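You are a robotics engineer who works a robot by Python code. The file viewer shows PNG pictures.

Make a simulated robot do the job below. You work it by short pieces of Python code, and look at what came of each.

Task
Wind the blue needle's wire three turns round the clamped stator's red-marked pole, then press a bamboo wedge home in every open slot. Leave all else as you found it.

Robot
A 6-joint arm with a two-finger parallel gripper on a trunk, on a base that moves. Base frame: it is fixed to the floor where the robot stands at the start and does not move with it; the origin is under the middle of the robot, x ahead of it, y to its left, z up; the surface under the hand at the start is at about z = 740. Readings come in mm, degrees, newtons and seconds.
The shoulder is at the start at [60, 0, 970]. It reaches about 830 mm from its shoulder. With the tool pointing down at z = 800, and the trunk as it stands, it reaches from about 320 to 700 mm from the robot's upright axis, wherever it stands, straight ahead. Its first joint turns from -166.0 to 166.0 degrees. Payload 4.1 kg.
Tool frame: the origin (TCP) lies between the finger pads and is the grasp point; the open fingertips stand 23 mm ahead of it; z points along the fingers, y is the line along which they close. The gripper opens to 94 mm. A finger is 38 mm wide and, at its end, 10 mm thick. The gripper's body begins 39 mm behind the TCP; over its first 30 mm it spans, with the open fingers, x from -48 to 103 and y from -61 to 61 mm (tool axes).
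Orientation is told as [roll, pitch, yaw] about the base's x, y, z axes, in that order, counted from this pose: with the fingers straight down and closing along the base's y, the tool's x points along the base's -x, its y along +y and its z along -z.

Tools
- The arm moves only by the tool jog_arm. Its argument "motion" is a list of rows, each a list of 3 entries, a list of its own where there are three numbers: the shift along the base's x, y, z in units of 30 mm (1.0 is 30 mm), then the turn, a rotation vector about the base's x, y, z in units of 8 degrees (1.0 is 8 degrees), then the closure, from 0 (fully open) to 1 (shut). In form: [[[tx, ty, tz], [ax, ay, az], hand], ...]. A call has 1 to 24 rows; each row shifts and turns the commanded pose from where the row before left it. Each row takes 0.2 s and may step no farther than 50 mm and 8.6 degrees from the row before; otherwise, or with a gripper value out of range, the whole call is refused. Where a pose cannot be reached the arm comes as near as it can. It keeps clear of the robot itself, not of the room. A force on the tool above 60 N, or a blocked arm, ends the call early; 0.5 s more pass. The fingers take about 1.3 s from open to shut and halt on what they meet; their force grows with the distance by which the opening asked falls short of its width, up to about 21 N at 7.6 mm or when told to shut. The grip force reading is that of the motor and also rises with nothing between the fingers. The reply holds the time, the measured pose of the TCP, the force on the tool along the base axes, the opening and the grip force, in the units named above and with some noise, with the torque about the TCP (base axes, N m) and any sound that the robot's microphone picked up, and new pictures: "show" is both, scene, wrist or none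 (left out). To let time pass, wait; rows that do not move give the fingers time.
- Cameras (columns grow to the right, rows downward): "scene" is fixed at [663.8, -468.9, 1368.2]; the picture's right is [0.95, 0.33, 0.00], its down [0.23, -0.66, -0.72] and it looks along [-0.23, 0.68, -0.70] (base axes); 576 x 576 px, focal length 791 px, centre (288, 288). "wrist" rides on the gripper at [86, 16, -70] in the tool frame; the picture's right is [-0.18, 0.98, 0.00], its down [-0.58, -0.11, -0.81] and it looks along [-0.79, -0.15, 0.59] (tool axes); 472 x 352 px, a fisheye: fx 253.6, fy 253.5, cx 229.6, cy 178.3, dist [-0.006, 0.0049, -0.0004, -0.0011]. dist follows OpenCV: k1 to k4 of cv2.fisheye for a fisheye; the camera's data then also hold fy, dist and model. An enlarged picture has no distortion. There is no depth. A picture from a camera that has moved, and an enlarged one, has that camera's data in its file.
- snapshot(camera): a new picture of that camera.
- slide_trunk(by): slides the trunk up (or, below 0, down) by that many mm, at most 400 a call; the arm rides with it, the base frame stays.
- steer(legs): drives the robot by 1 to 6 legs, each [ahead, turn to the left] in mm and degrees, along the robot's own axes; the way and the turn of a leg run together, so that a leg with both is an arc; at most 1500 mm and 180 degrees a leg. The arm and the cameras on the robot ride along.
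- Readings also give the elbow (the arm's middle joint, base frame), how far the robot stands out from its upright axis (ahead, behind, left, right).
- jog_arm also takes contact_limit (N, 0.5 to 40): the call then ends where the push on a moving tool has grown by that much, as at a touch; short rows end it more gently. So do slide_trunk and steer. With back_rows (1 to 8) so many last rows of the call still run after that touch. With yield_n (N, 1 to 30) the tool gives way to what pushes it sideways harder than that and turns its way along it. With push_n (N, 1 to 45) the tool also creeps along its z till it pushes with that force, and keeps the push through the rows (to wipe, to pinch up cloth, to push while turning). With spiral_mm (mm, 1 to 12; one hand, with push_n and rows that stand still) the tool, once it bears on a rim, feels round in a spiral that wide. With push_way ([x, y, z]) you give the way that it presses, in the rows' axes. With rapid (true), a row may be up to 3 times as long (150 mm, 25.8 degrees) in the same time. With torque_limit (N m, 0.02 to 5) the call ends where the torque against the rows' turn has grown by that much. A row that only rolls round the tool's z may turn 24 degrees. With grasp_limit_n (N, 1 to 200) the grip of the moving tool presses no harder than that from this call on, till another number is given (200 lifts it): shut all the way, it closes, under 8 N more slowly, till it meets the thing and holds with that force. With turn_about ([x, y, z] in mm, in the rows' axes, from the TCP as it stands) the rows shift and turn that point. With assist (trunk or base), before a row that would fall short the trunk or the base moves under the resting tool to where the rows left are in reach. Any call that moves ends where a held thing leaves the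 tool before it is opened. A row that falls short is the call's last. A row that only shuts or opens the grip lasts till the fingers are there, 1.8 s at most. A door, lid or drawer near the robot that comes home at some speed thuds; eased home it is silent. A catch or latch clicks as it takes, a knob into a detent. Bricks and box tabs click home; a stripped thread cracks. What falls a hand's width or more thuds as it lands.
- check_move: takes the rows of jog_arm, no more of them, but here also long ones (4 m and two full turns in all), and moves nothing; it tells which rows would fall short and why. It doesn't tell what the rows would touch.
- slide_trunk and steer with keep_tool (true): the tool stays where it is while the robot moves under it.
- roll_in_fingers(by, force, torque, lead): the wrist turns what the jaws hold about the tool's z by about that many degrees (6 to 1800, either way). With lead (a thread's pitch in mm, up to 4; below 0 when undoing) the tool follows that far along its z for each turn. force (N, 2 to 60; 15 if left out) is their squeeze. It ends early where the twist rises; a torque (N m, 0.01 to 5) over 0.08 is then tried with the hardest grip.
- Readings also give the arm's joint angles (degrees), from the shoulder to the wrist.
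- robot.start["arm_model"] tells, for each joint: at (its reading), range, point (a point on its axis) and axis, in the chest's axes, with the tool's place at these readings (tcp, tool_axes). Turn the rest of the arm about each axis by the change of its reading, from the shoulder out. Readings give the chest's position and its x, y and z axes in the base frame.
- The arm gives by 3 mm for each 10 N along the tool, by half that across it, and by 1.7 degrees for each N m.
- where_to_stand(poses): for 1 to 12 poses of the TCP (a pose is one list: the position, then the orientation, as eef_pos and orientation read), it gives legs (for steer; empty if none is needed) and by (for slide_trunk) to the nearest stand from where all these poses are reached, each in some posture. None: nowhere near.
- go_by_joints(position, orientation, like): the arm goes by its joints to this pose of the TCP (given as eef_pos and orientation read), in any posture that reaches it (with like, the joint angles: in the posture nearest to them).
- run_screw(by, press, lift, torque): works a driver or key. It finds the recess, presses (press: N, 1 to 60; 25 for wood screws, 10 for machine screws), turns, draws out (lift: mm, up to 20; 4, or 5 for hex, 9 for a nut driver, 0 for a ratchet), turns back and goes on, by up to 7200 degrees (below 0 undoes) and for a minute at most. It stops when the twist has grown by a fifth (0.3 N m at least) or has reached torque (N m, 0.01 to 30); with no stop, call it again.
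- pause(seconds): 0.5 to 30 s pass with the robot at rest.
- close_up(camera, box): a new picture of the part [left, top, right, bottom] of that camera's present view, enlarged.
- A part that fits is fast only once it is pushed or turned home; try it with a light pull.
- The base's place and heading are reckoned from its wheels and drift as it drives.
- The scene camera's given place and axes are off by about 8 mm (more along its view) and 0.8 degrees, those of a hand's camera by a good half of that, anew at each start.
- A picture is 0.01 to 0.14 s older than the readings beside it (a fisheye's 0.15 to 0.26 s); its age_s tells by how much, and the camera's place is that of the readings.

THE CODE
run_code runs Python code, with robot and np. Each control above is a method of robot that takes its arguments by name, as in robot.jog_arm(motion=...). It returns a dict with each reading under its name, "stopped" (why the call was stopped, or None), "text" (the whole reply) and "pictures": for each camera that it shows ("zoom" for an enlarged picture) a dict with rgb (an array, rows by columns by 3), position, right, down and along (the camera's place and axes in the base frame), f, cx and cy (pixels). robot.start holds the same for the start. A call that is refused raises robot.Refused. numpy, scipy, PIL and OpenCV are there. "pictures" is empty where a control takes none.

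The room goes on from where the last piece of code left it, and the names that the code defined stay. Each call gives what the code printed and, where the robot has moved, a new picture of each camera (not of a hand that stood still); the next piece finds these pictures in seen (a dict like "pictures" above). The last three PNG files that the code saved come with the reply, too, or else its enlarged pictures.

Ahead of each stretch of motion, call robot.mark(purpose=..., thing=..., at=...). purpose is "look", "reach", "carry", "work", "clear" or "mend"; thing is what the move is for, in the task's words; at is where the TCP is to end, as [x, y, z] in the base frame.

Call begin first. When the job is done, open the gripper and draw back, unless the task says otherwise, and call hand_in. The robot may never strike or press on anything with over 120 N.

Request:
begin()

```text
The code runs in /workdir/runs/start0.
clock: 0.0
eef_pos: [430.7, 9.3, 1000.4]
orientation: [0.1, 0.0, 0.0]
force: [0.1, 0.6, 0.0]
moment: [0.0, -0.01, -0.03]
width: 93.9
grip_force: 0.1
joint angles: [-1.5, 2.1, 0.0, 111.9, 0.0, 66.0, 1.5]
elbow: [107.3, -0.9, 1280.1]
trunk travel left (down, up): [-400.0, 190.0]
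robot x, y, heading: [-0.4, 2.3, -0.1]
stands out: [478.0, 255.0, 274.0, 268.0]
chest position: [-0.5, -0.3, 968.7]
chest axes: [[1.0, 0.0, 0.0], [0.0, 1.0, -0.0001], [0.0, 0.0001, 1.0]]
at 0 s; pictures: scene, wrist
```

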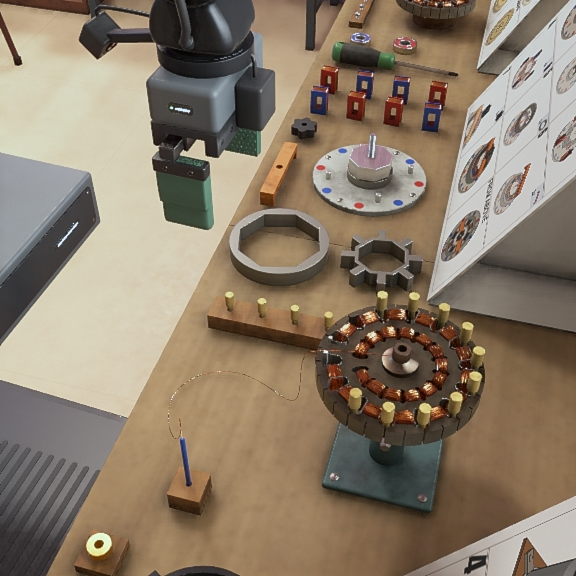

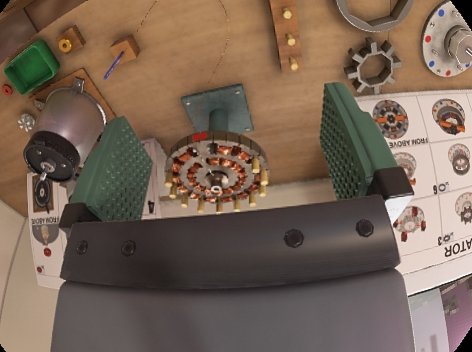

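```python
from PIL import Image
import cv2
print(robot.start.keys())
for k,v in robot.start.items():
    if k not in('pictures',): print(k, v)
for c,p in robot.start['pictures'].items():
    print(c,{k:v for k,v in p.items() if k!='rgb'})
r=robot.close_up(camera='scene',box=[300,270,500,470])
print(r['text'])
r=robot.close_up(camera='scene',box=[300,310,396,406])
r=robot.close_up(camera='wrist',box=[150,110,290,230])
```

```text
dict_keys(['stopped', 'text', 'clock', 'eef_pos', 'orientation', 'force', 'moment', 'width', 'grip_force', 'joint angles', 'elbow', 'trunk travel left (down, up)', 'robot x, y, heading', 'stands out', 'chest position', 'chest axes', 'pictures', 'arm_model'])
stopped None
text clock: 0.0
eef_pos: [430.7, 9.3, 1000.4]
orientation: [0.1, 0.0, 0.0]
force: [0.1, 0.6, 0.0]
moment: [0.0, -0.01, -0.03]
width: 93.9
grip_force: 0.1
joint angles: [-1.5, 2.1, 0.0, 111.9, 0.0, 66.0, 1.5]
elbow: [107.3, -0.9, 1280.1]
trunk travel left (down, up): [-400.0, 190.0]
robot x, y, heading: [-0.4, 2.3, -0.1]
stands out: [478.0, 255.0, 274.0, 268.0]
chest position: [-0.5, -0.3, 968.7]
chest axes: [[1.0, 0.0, 0.0], [0.0, 1.0, -0.0001], [0.0, 0.0001, 1.0]]
clock 0.0
eef_pos [430.7, 9.3, 1000.4]
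orientation [0.1, 0.0, 0.0]
force [0.1, 0.6, 0.0]
moment [0.0, -0.01, -0.03]
width 93.9
grip_force 0.1
joint angles [-1.5, 2.1, 0.0, 111.9, 0.0, 66.0, 1.5]
elbow [107.3, -0.9, 1280.1]
trunk travel left (down, up) [-400.0, 190.0]
robot x, y, heading [-0.4, 2.3, -0.1]
stands out [478.0, 255.0, 274.0, 268.0]
chest position [-0.5, -0.3, 968.7]
chest axes [[1.0, 0.0, 0.0], [0.0, 1.0, -0.0001], [0.0, 0.0001, 1.0]]
arm_model {'at': [-1.48, 2.08, 0.0, 111.89, 0.0, 66.04, 1.48], 'range': [[-164.0, 164.0], [-84.0, 118.0], [0.0, 0.0], [2.0, 147.0], [-164.0, 164.0], [-115.0, 115.0], [-172.0, 172.0]], 'point': [[60.0, 0.0, -160.8], [60.0, -0.1, 0.1], [63.4, 0.0, 93.7], [107.5, 1.2, 310.7], [220.7, 4.1, 300.0], [429.9, 9.5, 207.0], [429.9, 9.5, 137.0]], 'axis': [[0.0, 0.0001, -1.0], [-0.0259, 0.9997, 0.0001], [0.0, 0.0, 0.0], [-0.0259, 0.9997, 0.0001], [0.9135, 0.0237, -0.4061], [-0.0259, 0.9997, 0.0], [0.0, 0.0, -1.0]], 'slides': [False, False, False, False, False, False, False], 'tcp': [429.9, 9.5, 30.0], 'tool_axes': [[-1.0, 0.0, 0.0], [0.0, 1.0, 0.0], [0.0, 0.0, -1.0]]}
scene {'position': array([ 663.8, -468.9, 1368.2]), 'right': array([0.9456, 0.3253, 0.    ]), 'down': array([ 0.2268, -0.6592, -0.717 ]), 'along': array([-0.2332,  0.678 , -0.6971]), 'f': 791.3, 'cx': 288.0, 'cy': 288.0, 'age_s': 0.053}
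wrist {'position': array([ 343.8,   26.6, 1070.5]), 'right': array([ 0.1845,  0.9828, -0.0013]), 'down': array([ 0.5813, -0.108 ,  0.8064]), 'along': array([ 0.7925, -0.1495, -0.5913]), 'f': 253.6, 'cx': 229.6, 'cy': 178.3, 'fy': 253.5, 'dist': array([-0.006 ,  0.0049, -0.0004, -0.0011]), 'model': 'fisheye', 'age_s': 0.232}
2.88 times; it has an f, cx and cy of its own
at 0 s; pictures: 002_zoom.png, 003_zoom.png, 004_zoom.png
```

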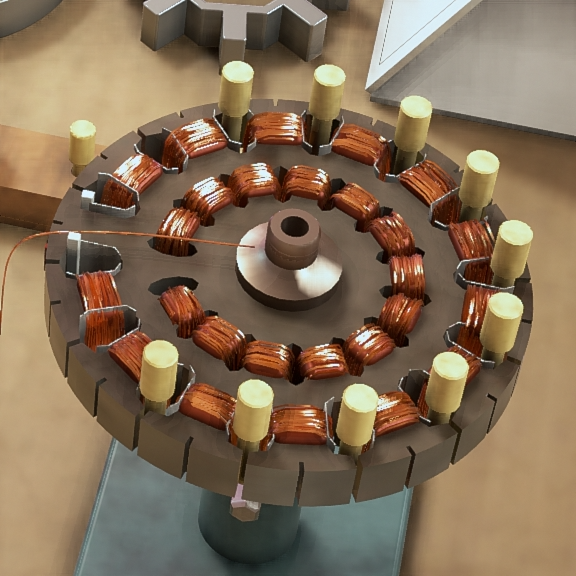

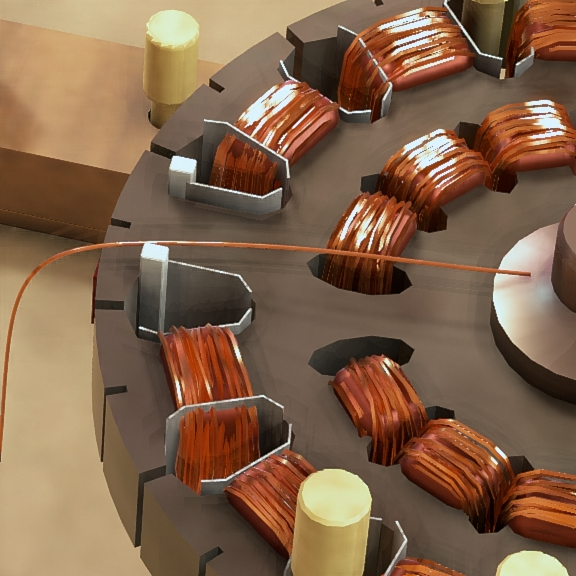

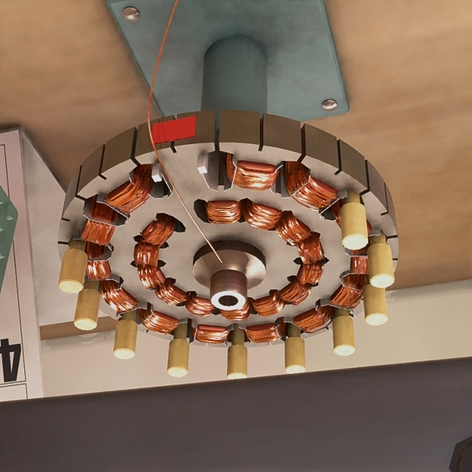

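```python
r=robot.close_up(camera='scene',box=[130,400,250,520])
r=robot.close_up(camera='scene',box=[200,260,350,410])
r=robot.close_up(camera='scene',box=[400,60,576,330])
```

```text
at 0 s; pictures: 005_zoom.png, 006_zoom.png, 007_zoom.png
```

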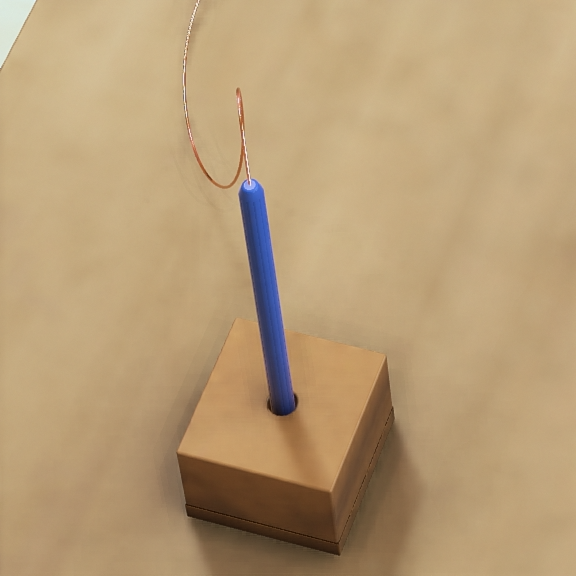

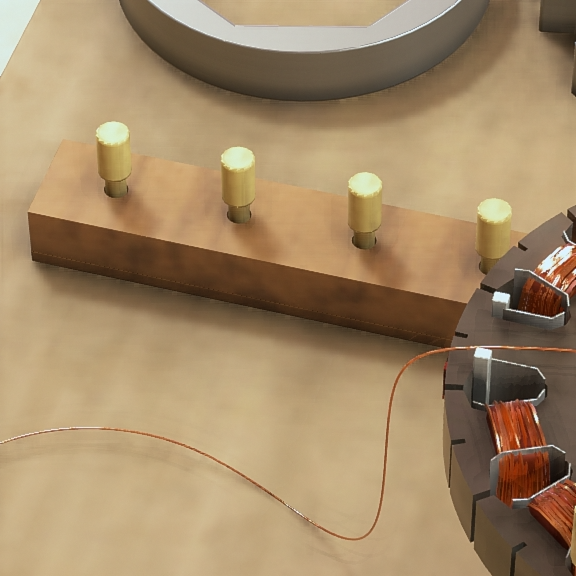

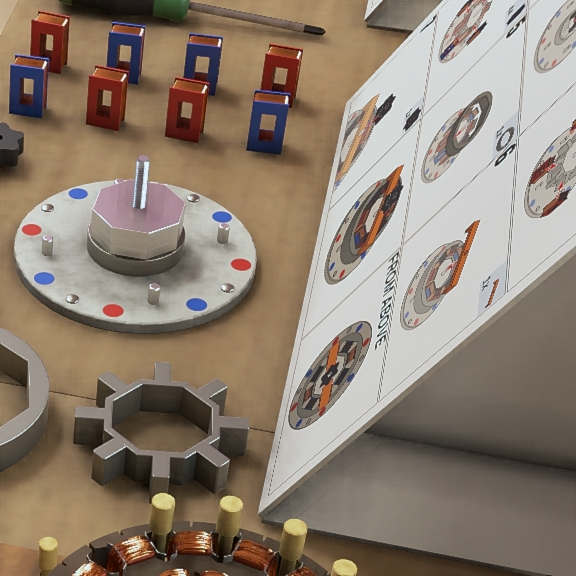

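```python
r=robot.close_up(camera='wrist',box=[170,120,240,180])
r=robot.close_up(camera='wrist',box=[85,20,165,100])
r=robot.close_up(camera='wrist',box=[240,0,340,90])
```

```text
at 0 s; pictures: 008_zoom.png, 009_zoom.png, 010_zoom.png
```

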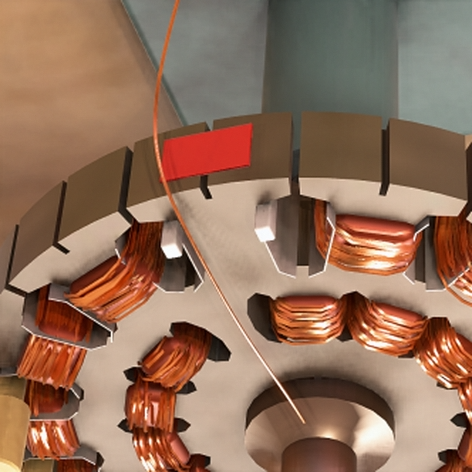

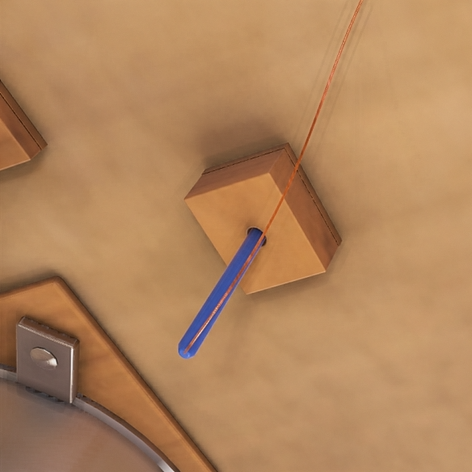

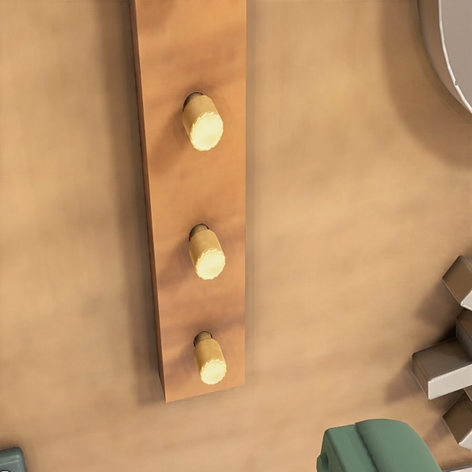

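```python
from scipy.spatial.transform import Rotation as Rot
from scipy.optimize import least_squares
np.set_printoptions(precision=2,suppress=True)
def ray(p,u,v):
    if p.get('model')=='fisheye':
        K=np.array([[p['f'],0,p['cx']],[0,p['fy'],p['cy']],[0,0,1.]])
        xy=cv2.fisheye.undistortPoints(np.array([[[u,v]]],float),K,np.array(p['dist'],float))[0,0]
    else:
        xy=np.array([(u-p['cx'])/p['f'],(v-p['cy'])/p.get('fy',p['f'])])
    d=p['right']*xy[0]+p['down']*xy[1]+p['along']
    return np.array(p['position'],float),d/np.linalg.norm(d)
def proj(p,P):
    P=np.atleast_2d(P)-p['position']
    c=np.stack([P@p['right'],P@p['down'],P@p['along']],1)
    if p.get('model')=='fisheye':
        r=np.hypot(c[:,0],c[:,1]);th=np.arctan2(r,c[:,2]);k=p['dist']
        td=th*(1+k[0]*th**2+k[1]*th**4+k[2]*th**6+k[3]*th**8)
        s=td/np.maximum(r,1e-9)
        return np.stack([p['cx']+p['f']*c[:,0]*s,p['cy']+p['fy']*c[:,1]*s],1)
    return np.stack([p['cx']+p['f']*c[:,0]/c[:,2],p['cy']+p.get('fy',p['f'])*c[:,1]/c[:,2]],1)
def tri(*obs):
    A=np.zeros((3,3));b=np.zeros(3);R=[]
    for p,u,v in obs:
        o,d=ray(p,u,v);M=np.eye(3)-np.outer(d,d);A+=M;b+=M@o;R.append((o,M))
    X=np.linalg.solve(A,b)
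    return X,[round(float(np.linalg.norm(M@(X-o))),2) for o,M in R]
def onz(p,u,v,z):
    o,d=ray(p,u,v);return o+d*(z-o[2])/d[2]
Z={}
def cu(name,cam,box):
    r=robot.close_up(camera=cam,box=[int(b) for b in box]);p=r['pictures']['zoom'];Z[name]=p
    p['eef']=np.array(r.get('eef_pos',[np.nan]*3));p['ori']=np.array(r.get('orientation',[np.nan]*3))
    return p
for n,c,b in [('s_st','scene',[300,270,500,470]),('s_pole','scene',[300,310,396,406]),('w_st','wrist',[150,110,290,230]),('s_nd','scene',[130,400,250,520]),('s_rack','scene',[200,260,350,410]),('w_pole','wrist',[170,120,240,180]),('w_nd','wrist',[85,20,165,100]),('w_rack','wrist',[240,0,340,90])]:
    cu(n,c,b)
print({k:v for k,v in Z['w_pole'].items() if k!='rgb'})
print('hub top',tri((Z['s_st'],294,226),(Z['w_st'],228,300)))
print('postA top',tri((Z['s_pole'],155,250),(Z['w_pole'],173,249)))
print('postB top',tri((Z['s_pole'],183,163),(Z['w_pole'],265,233)))
print('wire anchor',tri((Z['s_pole'],530,273),(Z['w_pole'],304,421)))
print('needle top',tri((Z['s_nd'],251,184),(Z['w_nd'],187,350)))
print('needle hole',tri((Z['s_nd'],282,403),(Z['w_nd'],257,237)))
print('wedge2',tri((Z['s_rack'],238,156),(Z['w_rack'],207,130)))
print('wedge3',tri((Z['s_rack'],365,182),(Z['w_rack'],210,264)))
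print('wedge4',tri((Z['s_rack'],494,208),(Z['w_rack'],213,371)))
```

```text
{'position': array([ 343.8,   26.6, 1070.5]), 'right': array([ 0.18,  0.98, -0.  ]), 'down': array([ 0.58, -0.11,  0.81]), 'along': array([ 0.79, -0.15, -0.59]), 'f': 1652.7, 'cx': 402.8, 'cy': 427.5, 'age_s': 0.232, 'eef': array([nan, nan, nan]), 'ori': array([nan, nan, nan])}
hub top (array([612.06, -39.96, 887.61]), [1.92, 1.92])
postA top (array([551.09, -51.81, 873.56]), [2.67, 2.67])
postB top (array([550.16, -34.91, 873.4 ]), [2.58, 2.58])
wire anchor (array([601.74, -40.52, 875.67]), [2.08, 2.08])
needle top (array([ 454.46, -139.48,  825.73]), [3.96, 3.96])
needle hole (array([ 454.39, -140.29,  758.04]), [3.76, 3.76])
wedge2 (array([443.03,  78.76, 773.72]), [3.59, 3.59])
wedge3 (array([479.84,  80.68, 773.84]), [3.17, 3.17])
wedge4 (array([516.37,  82.85, 773.85]), [2.86, 2.86])
at 0 s; pictures: 016_zoom.png, 017_zoom.png, 018_zoom.png
```

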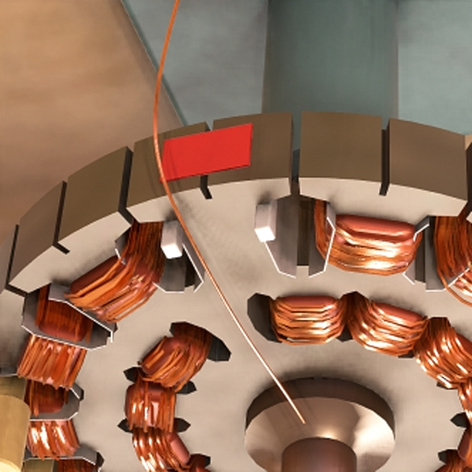

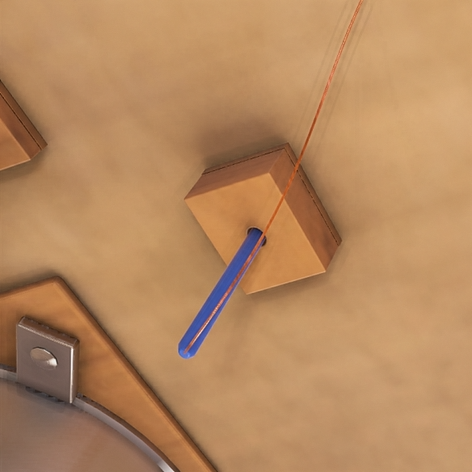

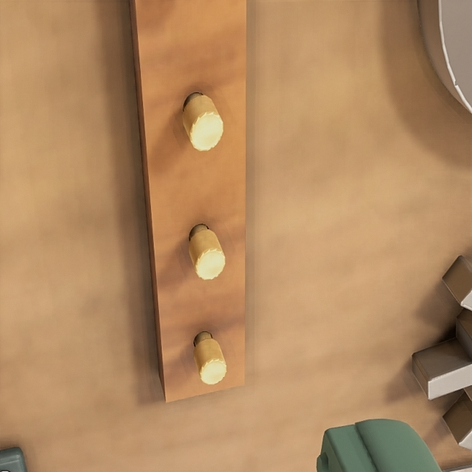

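```python
def show(p,name,scale=2,crop=None,pts=None,lines=None,gamma=1.0,grid=0):
    im=p['rgb'] if isinstance(p,dict) else p
    im=np.ascontiguousarray(im)
    x0=y0=0
    if crop is not None:
        x0,y0,x1,y1=crop;im=im[y0:y1,x0:x1]
    im=cv2.resize(im,None,fx=scale,fy=scale,interpolation=cv2.INTER_CUBIC)
    if gamma!=1: im=(255*(im/255.)**gamma).astype(np.uint8)
    f=lambda q:(int(round(((q[0]-x0+0.5)*scale-0.5)*16)),int(round(((q[1]-y0+0.5)*scale-0.5)*16)))
    if lines is not None:
        for L in lines:
            col=(0,255,0)
            if isinstance(L,tuple): L,col=L
            for a,b in zip(L[:-1],L[1:]): cv2.line(im,f(a),f(b),col,1,cv2.LINE_AA,4)
    if pts is not None:
        for q in pts: cv2.circle(im,f(q),40,(0,255,255),1,cv2.LINE_AA,4)
    if grid:
        h,w=im.shape[:2]
        for g in range((x0//grid+1)*grid,x0+int(w/scale),grid):
            X=f((g,0))[0]//16;cv2.line(im,(X,0),(X,8),(0,255,0),1);cv2.putText(im,str(g),(X-12,20),0,0.4,(0,255,0),1)
        for g in range((y0//grid+1)*grid,y0+int(h/scale),grid):
            Y=f((0,g))[1]//16;cv2.line(im,(0,Y),(8,Y),(0,255,0),1);cv2.putText(im,str(g),(10,Y+4),0,0.4,(0,255,0),1)
    Image.fromarray(im).save(name+'.png')
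cu('s_pole2','scene',[308,332,356,380]);cu('w_pole2','wrist',[180,125,228,173]);cu('s_front','scene',[330,380,426,476])
show(Z['s_pole2'],'a',1.6,gamma=0.7);show(Z['w_pole2'],'b',2,gamma=0.8);show(Z['s_front'],'c',1.6,gamma=0.7)
```

```text
at 0 s; pictures: a.png, b.png, c.png
```

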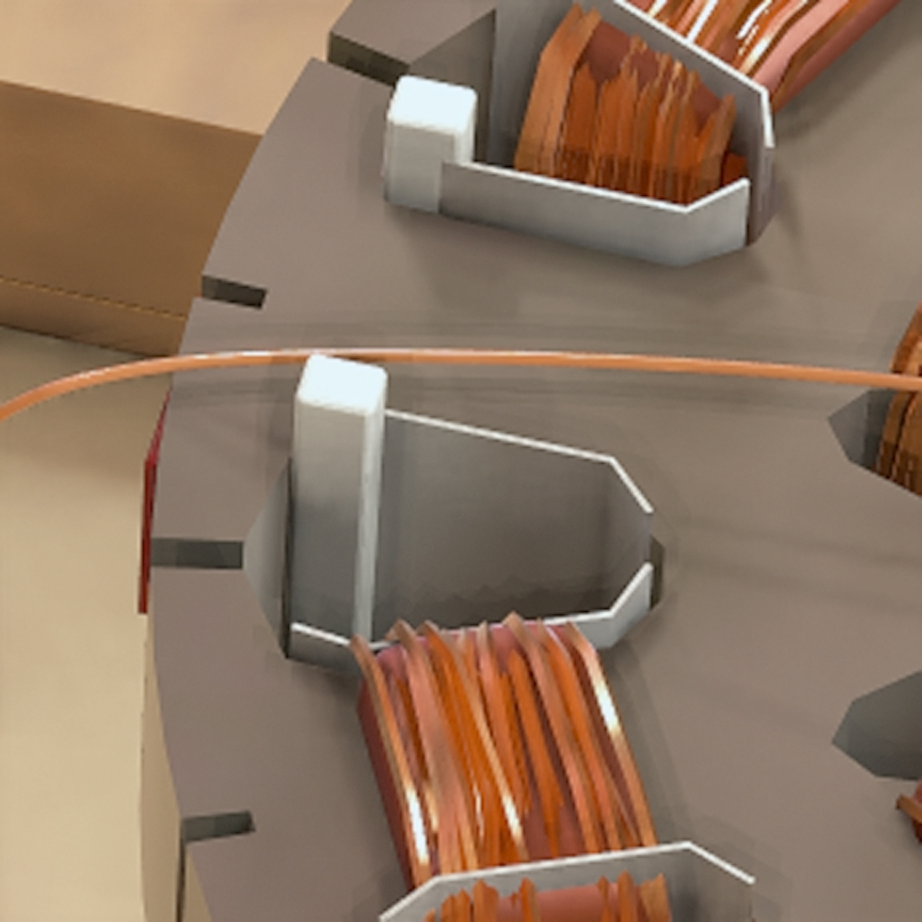

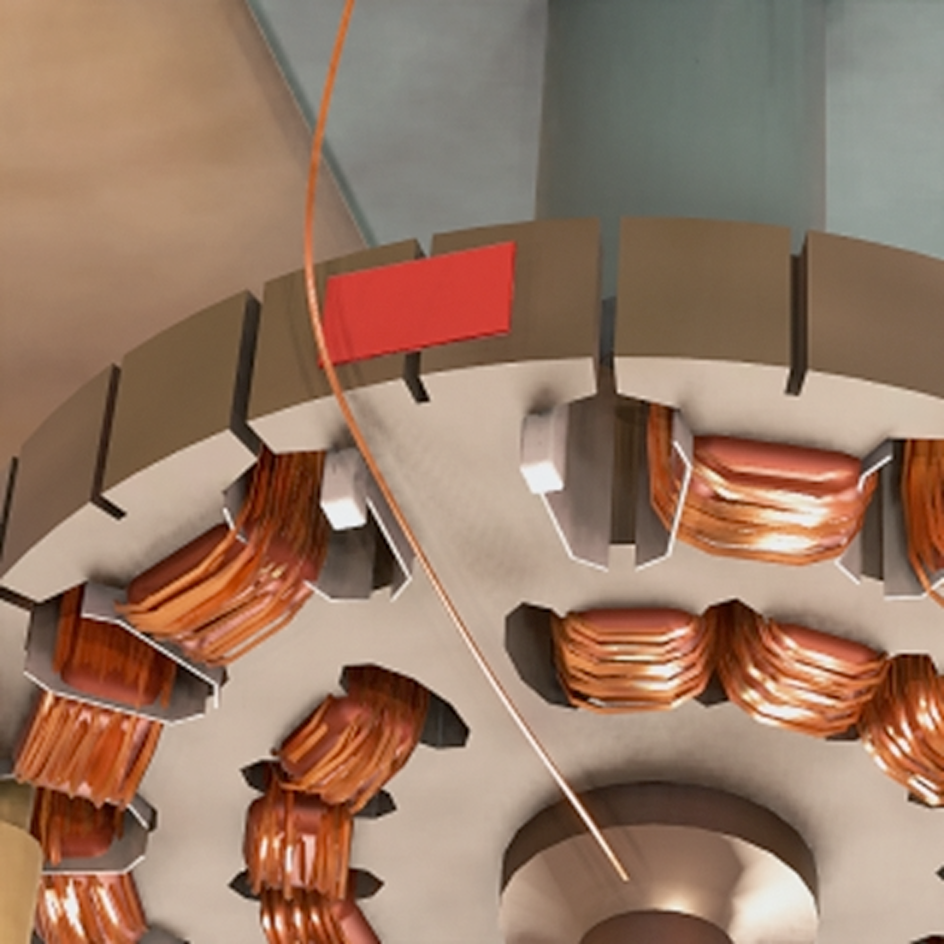

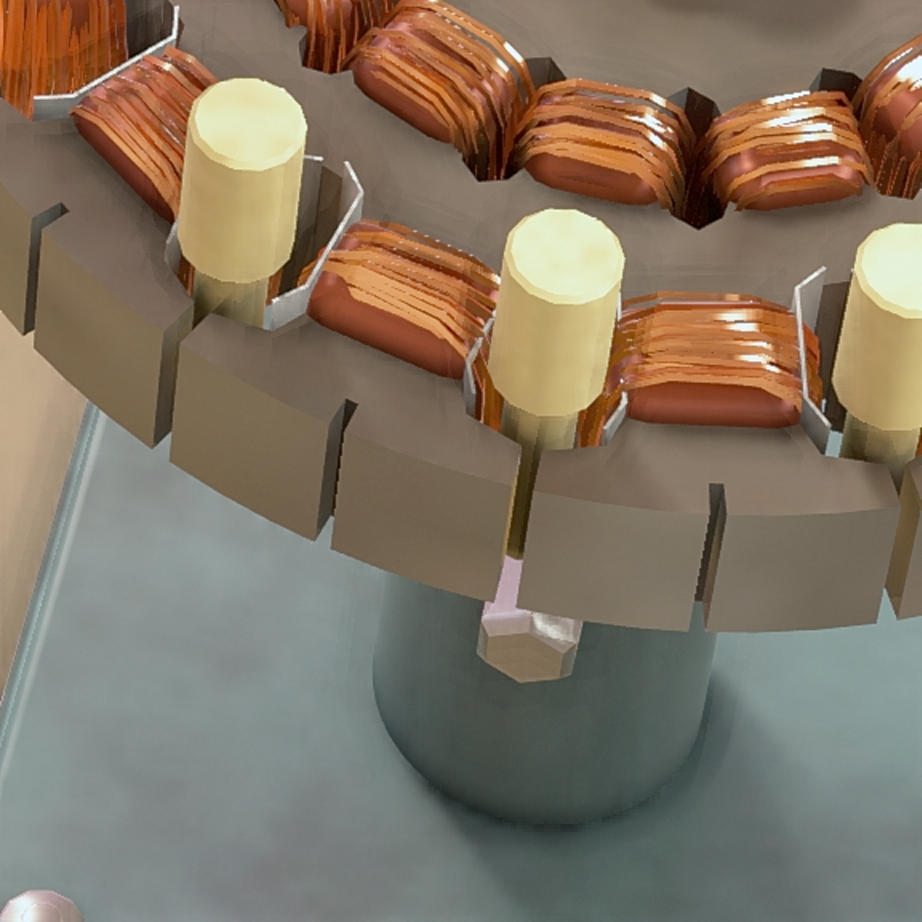

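```python
S0=robot.start['pictures']['scene'];W0=robot.start['pictures']['wrist']
cu('s_wire','scene',[155,325,335,505]);cu('w_wire','wrist',[110,0,250,140])
show(Z['s_wire'],'a',1.7,grid=50);show(Z['w_wire'],'b',2,grid=50);show(S0,'c',1.8,grid=50)
```

```text
at 0 s; pictures: a.png, b.png, c.png
```

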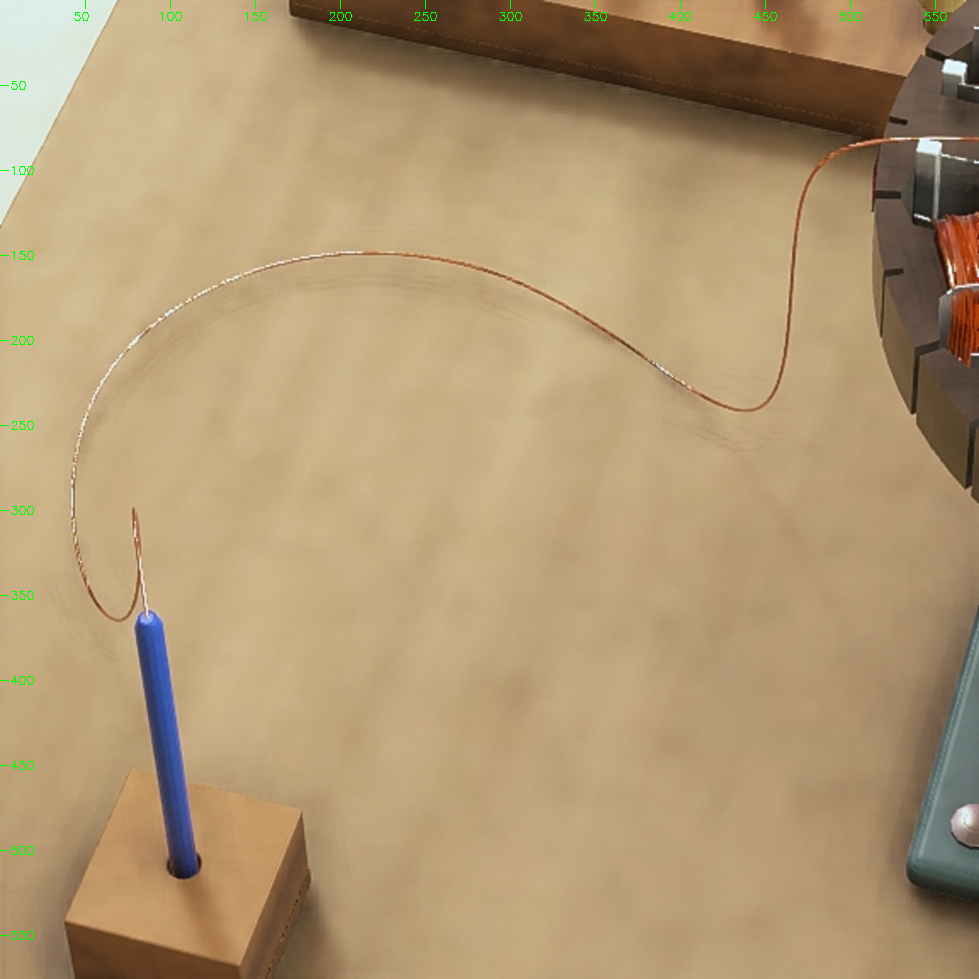

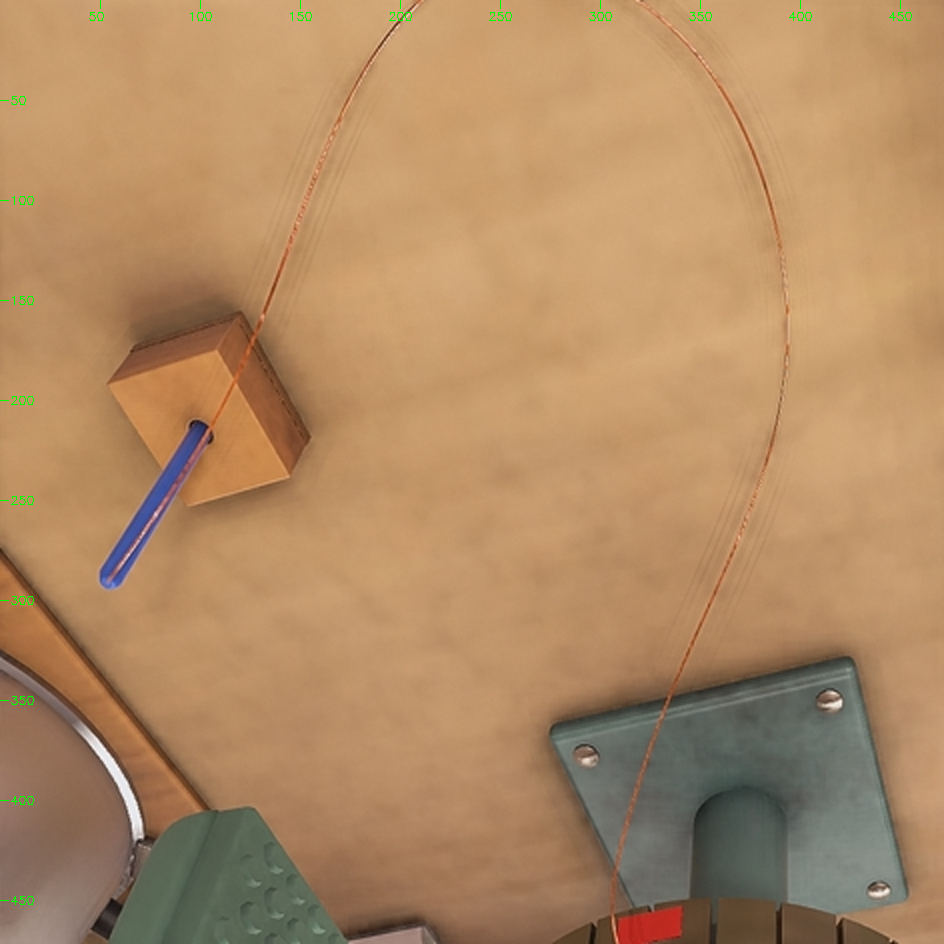

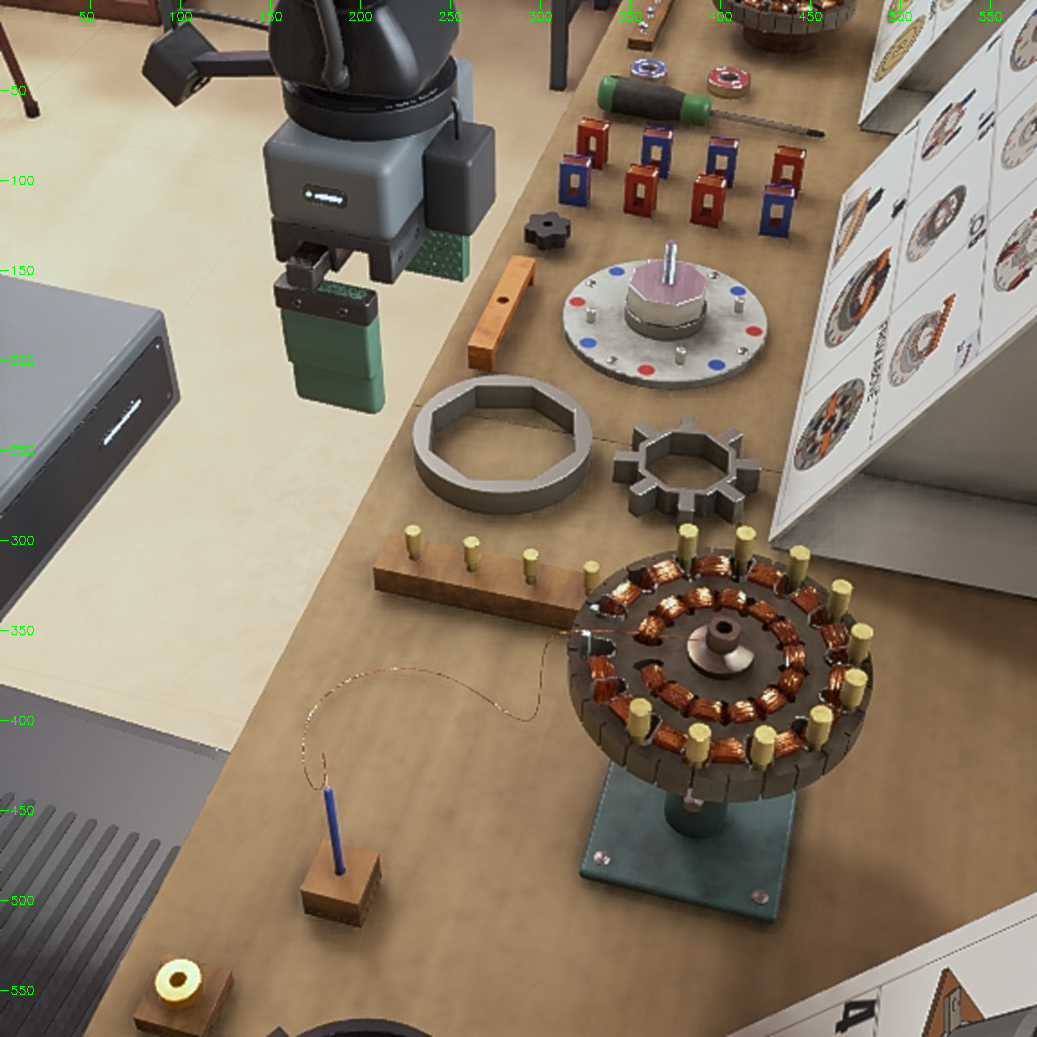

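```python
def us(X,Y,s,x0=0,y0=0): return ((X+0.5)/s-0.5+x0,(Y+0.5)/s-0.5+y0)
def corr(p,c):
    q=dict(p);R=Rot.from_rotvec(np.radians(c[3:6])).as_matrix()
    q['position']=np.array(p['position'])+c[:3]
    for k in('right','down','along'): q[k]=R@np.array(p[k])
    return q
ST=360/28
obs=[] # pic, kind,k,u,v
for kind,k,X,Y in [('ot',1,151,552),('si',1,243,554),('ot',0,199,287),('ni',0,264,298),('ot',-1,323,48),('si',-1,403,72),('ot',2,181,829),('ni',2,252,822),('post',1,342,381),('post',-1,432,103)]: obs.append(('s_pole2',kind,k)+us(X,Y,1.6))
for kind,k,X,Y in [('ot',1,239,425),('si',1,260,451),('ob',1,257,287),('ot',0,410,377),('ni',0,423,401),('ob',0,425,236),('ot',-1,605,358),('si',-1,607,394),('ob',-1,610,217),('ot',2,98,497),('ni',2,122,516),('ob',2,117,366),('ot',-2,798,368),('ni',-2,794,395),('ob',-2,799,229),('post',1,346,512),('post',-1,542,476)]: obs.append(('w_pole2',kind,k)+us(X,Y,2))
for kind,k,X,Y in [('ot',5,184,326),('ob',5,162,453),('ot',6,338,433),('ob',6,323,543),('ot',7,524,488),('ob',7,510,600),('ot',8,713,512),('ob',8,696,630),('ot',9,899,505),('ob',9,887,622),('ot',4,37,225),('ob',4,30,337),('wt',5,247,123),('wt',7,565,256)]: obs.append(('s_front',kind,k)+us(X,Y,1.6))
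for k,u,v in [(5,160,357),(7,254,396),(9,359,402),(11,449,368),(13,506,309),(15,515,236),(17,483,163),(19,416,109),(21,329,76),(23,237,72)]: obs.append(('s_st','wt',k,u,v))
for k,u,v in [(5,70,286),(7,85,323),(9,124,353),(11,177,371),(15,296,368),(17,344,349),(19,376,319),(21,382,280),(23,355,241)]: obs.append(('w_st','wt',k,u,v))
obs+= [('s_st','hub',0,294,224),('w_st','hub',0,228,300)]
free={'ntop':[('s_nd',251,184),('w_nd',187,350)],'nhole':[('s_nd',282,403),('w_nd',257,237)],
 'b1':[('s_nd',178,453),('w_nd',184,199)],'b2':[('s_nd',332,492),('w_nd',246,294)],'b3':[('s_nd',386,354),('w_nd',326,273)],'b4':[('s_nd',235,319),('w_nd',269,173)],
 'w2':[('s_rack',238,156),('w_rack',207,130)],'w3':[('s_rack',365,182),('w_rack',210,264)],'w4':[('s_rack',494,208),('w_rack',213,371)],
 'anchor':[('s_pole',530,273),('w_pole',304,421)]}
names=['cx','cy','zt','ph','R','H','rsi','rni','rw','hw','hh','pr','pt','hp']
x0=np.array([612,-40,864,183,73,14,68,69,63,24,24,62,8.5,9.])
def mp(m,kind,k):
    a=np.radians(m['ph']+k*ST);e=np.array([np.cos(a),np.sin(a),0]);c=np.array([m['cx'],m['cy'],m['zt']]);z=np.array([0,0,1.])
    if kind=='ot':return c+m['R']*e
    if kind=='ob':return c+m['R']*e-m['H']*z
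    if kind=='si':return c+m['rsi']*e
    if kind=='ni':return c+m['rni']*e
    if kind=='wt':return c+m['rw']*e+m['hw']*z
    if kind=='hub':return c+m['hh']*z
    if kind=='post':
        a=np.radians(m['ph']);e=np.array([np.cos(a),np.sin(a),0]);t=np.array([-e[1],e[0],0])
        return c+m['pr']*e+k*m['pt']*t+m['hp']*z
fk=list(free)
F0=np.array([tri(*[(Z[n],u,v) for n,u,v in free[k]])[0] for k in fk]).ravel()
def res(x):
    m=dict(zip(names,x[:14]));cs=x[14:20];cw=x[20:26];F=x[26:].reshape(-1,3);r=[]
    C={n:corr(Z[n],cs if n[0]=='s' else cw) for n in set(o[0] for o in obs)|set(o[0] for k in fk for o in free[k])}
    def e(n,P,u,v):
        d=np.linalg.norm(P-C[n]['position']);return (proj(C[n],P)[0]-[u,v])*d/C[n]['f']/0.2
    for n,kind,k,u,v in obs: r+=list(e(n,mp(m,kind,k),u,v))
    for k,P in zip(fk,F):
        for n,u,v in free[k]: r+=list(e(n,P,u,v))
    r+=list(cs/[5,5,5,.5,.5,.5])+list(cw/[2.5,2.5,2.5,.3,.3,.3])
    return np.array(r)
sol=least_squares(res,np.r_[x0,np.zeros(12),F0],loss='soft_l1')
M=dict(zip(names,sol.x[:14]));cs=sol.x[14:20];cw=sol.x[20:26]
print({k:round(v,2) for k,v in M.items()});print(cs,cw,np.sqrt(np.mean(sol.fun**2)))
FP=dict(zip(fk,sol.x[26:].reshape(-1,3)))
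for k in fk:print(k,FP[k])
Sc=corr(S0,cs)
zt=FP['nhole'][2]-20
for u,v in[(230/1.8,750/1.8),(85/1.8,1035/1.8),(415/1.8,400/1.8)]:print('edge',onz(Sc,u,v,738))
print('block bottom',tri((corr(Z['s_nd'],cs),394,421),(corr(Z['w_nd'],cw),341,243)))
pw=corr(Z['s_wire'],cs)
for X,Y in[(745,410),(660,368),(560,300),(460,260),(360,253),(250,272),(140,338),(85,420),(72,490),(85,580),(118,621)]:print(onz(pw,*us(X,Y,1.7),740))
```

```text
{'cx': np.float64(603.84), 'cy': np.float64(-38.68), 'zt': np.float64(872.73), 'ph': np.float64(183.65), 'R': np.float64(68.55), 'H': np.float64(15.68), 'rsi': np.float64(64.77), 'rni': np.float64(65.77), 'rw': np.float64(61.03), 'hw': np.float64(19.78), 'hh': np.float64(19.02), 'pr': np.float64(60.47), 'pt': np.float64(8.28), 'hp': np.float64(5.32)}
[-12.17   3.04   1.84  -0.06  -0.51   0.23] [ 1.3  -0.67 -0.44  0.32  0.02  0.02] 1.1211773046625895
ntop [ 450.39 -137.82  828.79]
nhole [ 450.77 -138.68  761.36]
b1 [ 436.91 -154.33  761.01]
b2 [ 466.35 -152.41  761.21]
b3 [ 464.75 -122.97  761.67]
b4 [ 435.16 -125.03  760.96]
w2 [438.84  76.03 781.17]
w3 [474.79  78.01 781.59]
w4 [510.47  80.3  781.7 ]
anchor [593.6  -39.19 880.06]
edge [355.9  -77.47 738.  ]
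edge [ 367.93 -244.26  738.  ]
edge [338.24 231.27 738.  ]
block bottom (array([ 465.12, -123.52,  739.72]), [0.14, 0.14])
[500.94  -6.37 740.  ]
[483.03  -2.49 740.  ]
[460.    6.3 740. ]
[438.85   8.98 740.  ]
[420.46   4.24 740.  ]
[402.79  -6.93 740.  ]
[389.95 -28.17 740.  ]
[388.47 -48.76 740.  ]
[392.99 -63.76 740.  ]
[403.53 -80.67 740.  ]
[412.66 -86.6  740.  ]
at 0 s; pictures: none, as the robot has not moved
```

```python
AM=robot.start['arm_model']
R0=np.array([[-1,0,0],[0,1,0],[0,0,-1.]])
def Rof(o): return Rot.from_euler('xyz',o,degrees=True).as_matrix()@R0
def oriof(R): return Rot.from_matrix(R@R0.T).as_euler('xyz',degrees=True)
def fk_(q,chest):
    T=np.eye(4);pts=[]
    for i in range(7):
        a=np.array(AM['axis'][i]);p=np.array(AM['point'][i])
        pts.append(T[:3,:3]@p+T[:3,3]+chest)
        if np.linalg.norm(a)<.5: continue
        R=Rot.from_rotvec(a/np.linalg.norm(a)*np.radians(q[i]-AM['at'][i])).as_matrix()
        S=np.eye(4);S[:3,:3]=R;S[:3,3]=p-R@p;T=T@S
    return T[:3,:3]@np.array(AM['tcp'])+T[:3,3]+chest,T[:3,:3]@np.array(AM['tool_axes']).T,pts
def ik(P,R,chest,q0=None):
    q0=np.array(AM['at'] if q0 is None else q0)
    def f(q):
        p,r,_=fk_(q,chest);return np.r_[p-P,200*Rot.from_matrix(r@R.T).as_rotvec(),0.002*(q-q0)]
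    s=least_squares(f,q0);return s.x,np.linalg.norm(s.fun[:6])
for dz in(0,-100,-200):
    ch=np.array([0,0,969+dz])
    for P in([500,-45,790],[520,-45,860],[520,-45,960],[520,30,850],[520,-110,900],[430,-45,860]):
        q,e=ik(np.array(P),Rof([0,-45,0]),ch);print(dz,P,q.round(0),round(e,1))
# hanging wire
cu('s_hang','scene',[270,335,345,410]);cu('w_hang','wrist',[175,40,245,160])
show(Z['s_hang'],'a',1.6,grid=50);show(Z['w_hang'],'b',2,grid=50)
```

```text
0 [500, -45, 790] [  8.  29.  -0. 134. -12. -28.   5.] 0.0
0 [520, -45, 860] [  8.  18.   0. 131. -22. -14.  16.] 0.0
0 [520, -45, 960] [  8.   4.  -0. 127.  50.   7. -56.] 0.0
0 [520, 30, 850] [ -5.  20.  -0. 131.  13. -16.  -9.] 0.0
0 [520, -110, 900] [  18.   14.    0.  127.  108.   13. -122.] 0.0
0 [430, -45, 860] [ 10.   7.   0. 148. -21. -21.  13.] 0.0
-100 [500, -45, 790] [  8.  11.  -0. 134. -32. -11.  25.] 0.0
-100 [520, -45, 860] [  8.   4.  -0. 127.  50.   7. -56.] 0.0
-100 [520, -45, 960] [  8.  -4.  -0. 117.  14.  23. -18.] 0.0
-100 [520, 30, 850] [ -5.   5.   0. 128. -56.   4.  59.] 0.0
-100 [520, -110, 900] [ 18.   3.  -0. 121.  45.  18. -56.] 0.0
-100 [430, -45, 860] [ 10. -11.   0. 143.  63.   8. -70.] 0.0
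-200 [500, -45, 790] [  8.  -2.  -0. 128.  31.  11. -36.] 0.0
-200 [520, -45, 860] [  8.  -4.  -0. 117.  14.  23. -18.] 0.0
-200 [520, -45, 960] [  8.  -7.   0. 103.   8.  40. -12.] 0.0
-200 [520, 30, 850] [ -5.  -4.  -0. 119. -10.  21.  13.] 0.0
-200 [520, -110, 900] [ 18.  -3.  -0. 109.  24.  33. -34.] 0.0
-200 [430, -45, 860] [ 10. -21.   0. 132.  17.  25. -23.] 0.0
at 0 s; pictures: a.png, b.png
```

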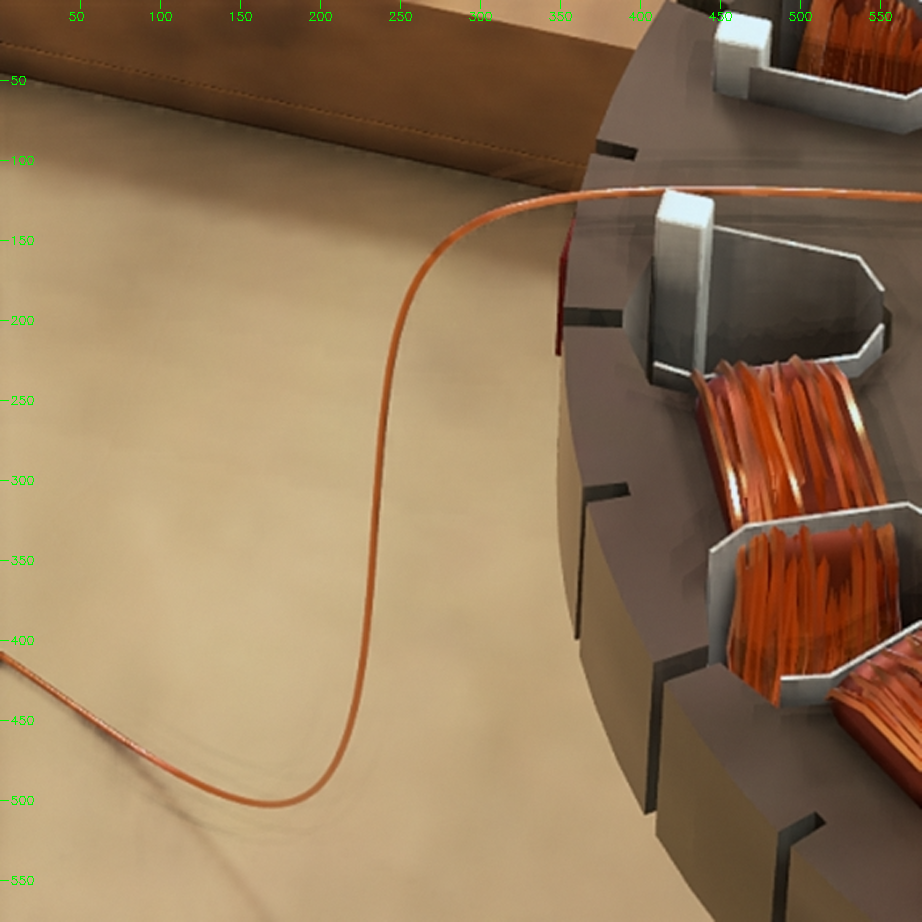

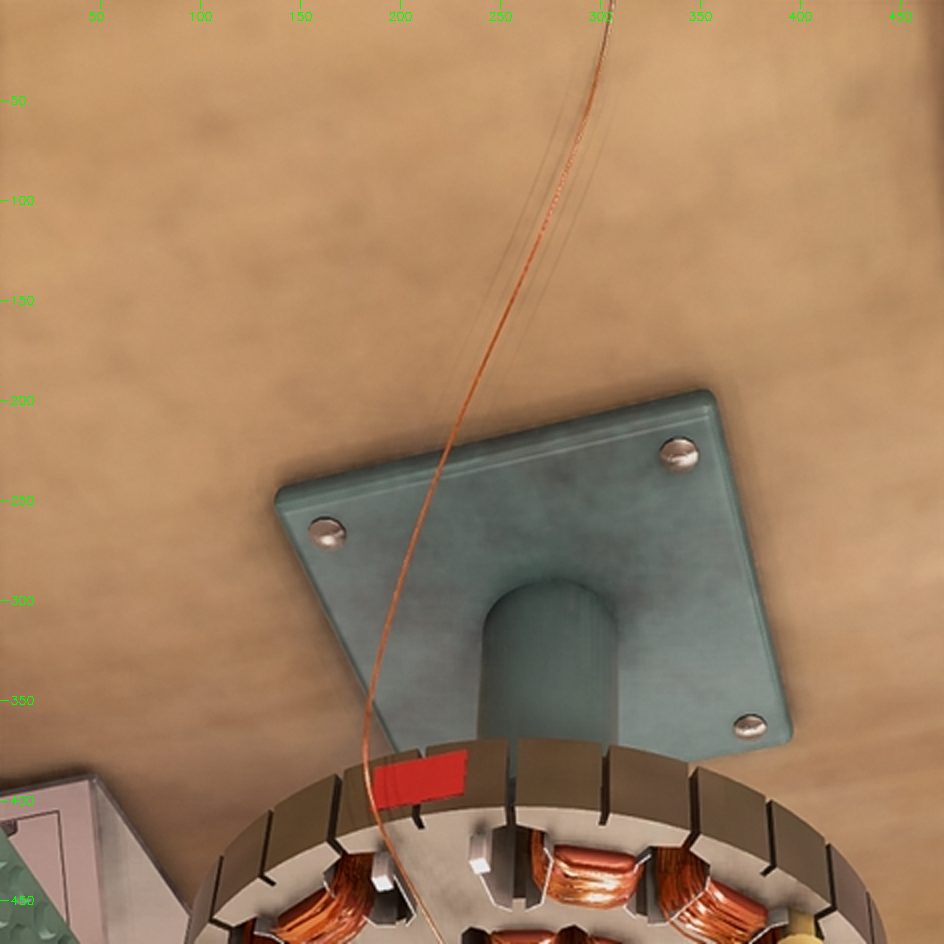

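```python
def match(pa,A,pb,B):
    B=np.array(B,float);t=np.linspace(0,len(B)-1,400);Bd=np.stack([np.interp(t,np.arange(len(B)),B[:,i]) for i in(0,1)],1)
    rb=[ray(pb,*b) for b in Bd];out=[]
    for a in A:
        o,d=ray(pa,*a)
        e=np.array([np.dot(np.cross(d,d2),o2-o)/np.linalg.norm(np.cross(d,d2)) for o2,d2 in rb])
        idx=np.where(e[:-1]*e[1:]<=0)[0]
        out.append([tri((pa,*a),(pb,*Bd[i]))[0] for i in idx])
    return out
A=[us(X,Y,1.6) for X,Y in[(900,196),(750,191),(600,195),(520,206),(460,236),(420,280),(395,340),(383,420),(376,520),(368,620),(358,700),(340,760),(310,795),(270,804),(200,785),(100,725),(0,655)]]
B=[us(X,Y,2) for X,Y in[(440,940),(405,870),(380,820),(368,775),(367,740),(377,670),(402,575),(440,468),(480,370),(520,280),(560,190),(590,100),(612,5)]]
for o in match(corr(Z['s_hang'],cs),A,corr(Z['w_hang'],cw),B):print(o)
Wc=corr(W0,cw)
print('plate',[onz(corr(Z['w_hang'],cw),*us(X,Y,2),746) for X,Y in[(275,497),(714,398),(792,738)]])
print(FP)
```

```text
[array([557.33, -45.38, 878.51])]
[array([547.37, -46.7 , 876.63])]
[array([537.39, -48.28, 874.07])]
[array([531.99, -48.95, 871.56])]
[array([527.96, -49.3 , 867.3 ])]
[array([525.01, -48.65, 860.82])]
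[array([523.07, -47.7 , 852.64])]
[array([521.89, -46.12, 841.73])]
[array([521.05, -44.23, 828.16])]
[array([519.49, -40.44, 811.64])]
[array([517.6 , -36.32, 796.5 ])]
[array([514.77, -31.4 , 782.06])]
[array([510.42, -25.03, 768.05])]
[array([505.02, -18.42, 756.45])]
[array([496.45, -10.55, 745.49])]
[array([485.6 ,  -4.03, 740.73])]
[]
plate [array([556.99, -90.06, 746.  ]), array([551.25,   7.52, 746.  ]), array([648.49,  13.28, 746.  ])]
{'ntop': array([ 450.39, -137.82,  828.79]), 'nhole': array([ 450.77, -138.68,  761.36]), 'b1': array([ 436.91, -154.33,  761.01]), 'b2': array([ 466.35, -152.41,  761.21]), 'b3': array([ 464.75, -122.97,  761.67]), 'b4': array([ 435.16, -125.03,  760.96]), 'w2': array([438.84,  76.03, 781.17]), 'w3': array([474.79,  78.01, 781.59]), 'w4': array([510.47,  80.3 , 781.7 ]), 'anchor': array([593.6 , -39.19, 880.06])}
at 0 s; pictures: none, as the robot has not moved
```

```python
LAST={'r':robot.start};LOG=[]
def note(r):
    LAST['r']=r;LOG.append({k:v for k,v in r.items() if k not in('pictures','text')});return r
def pose():
    r=LAST['r'];return np.array(r['eef_pos'],float),Rof(r['orientation'])
def brief(r=None):
    r=r or LAST['r'];print('t',r['clock'],'pos',r['eef_pos'],'ori',r['orientation'],'F',r['force'],'w',r['width'],'g',r['grip_force'],'q',r['joint angles'],'stop',r['stopped'])
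HAND={'h':0.0}
def rows_to(P,ori=None,hand=None,step=25,astep=6,start=None,ease=True,n=None):
    p0,r0=start or pose();P=np.array(P,float)
    r1=r0 if ori is None else Rof(ori)
    rv=np.degrees(Rot.from_matrix(r1@r0.T).as_rotvec());d=P-p0
    h1=HAND['h'] if hand is None else hand
    k=1.5 if ease else 1
    n=n or max(1,int(np.ceil(k*max(np.linalg.norm(d)/step,np.linalg.norm(rv)/astep))))
    t=np.linspace(0,1,n+1);s=3*t**2-2*t**3 if ease else t
    return [[list(map(float,d*ds/30)),list(map(float,rv*ds/8)),float(h1)] for ds in np.diff(s)]
def jog(rows,**k):
    r=note(robot.jog_arm(motion=rows,**k));HAND['h']=rows[-1][2];return r
def go(P,ori=None,hand=None,step=25,astep=6,still=0,n=None,ease=True,**k):
    rows=rows_to(P,ori,hand,step,astep,n=n,ease=ease);rows+=[[[0,0,0],[0,0,0],rows[-1][2]]]*still
    r=jog(rows,**k);brief(r);return r
for P,o in[([440,-33,785],[0,-35,0]),([498,-33,778],[0,-35,0]),([520,-45,790],[0,-45,0]),([520,10,830],[0,-45,0]),([525,-45,960],[0,-35,0]),([420,-60,860],[0,-35,0]),([439,76,775],[0,0,0]),([545,-55,890],[0,0,0])]:
    q,e=ik(np.array(P),Rof(o),np.array([0,0,709]));print(P,q.round(0),round(e,1))
rows=rows_to([440,-33,1045],[0,-35,0],0.68)
print(len(rows),robot.check_move(motion=rows)['text'])
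```

```text
[440, -33, 785] [  7. -15.  -0. 127.   7.  34. -11.] 0.0
[498, -33, 778] [  6.  -4.  -0. 117.   6.  32. -10.] 0.0
[520, -45, 790] [  8.  -4.  -0. 118.  15.  21. -19.] 0.0
[520, 10, 830] [ -2.  -6.   0. 114.  -3.  27.   4.] 0.0
[525, -45, 960] [ 7.  0.  0. 81.  5. 63. -8.] 0.0
[420, -60, 860] [ 13. -20.   0. 118.  10.  48. -17.] 0.0
[439, 76, 775] [-11.   3.   0. 104.   0.  73.  11.] 0.0
[545, -55, 890] [ 6. 24.  0. 57. -0. 99. -6.] 0.0
9 every row is in reach
at 0 s; pictures: scene, wrist
```

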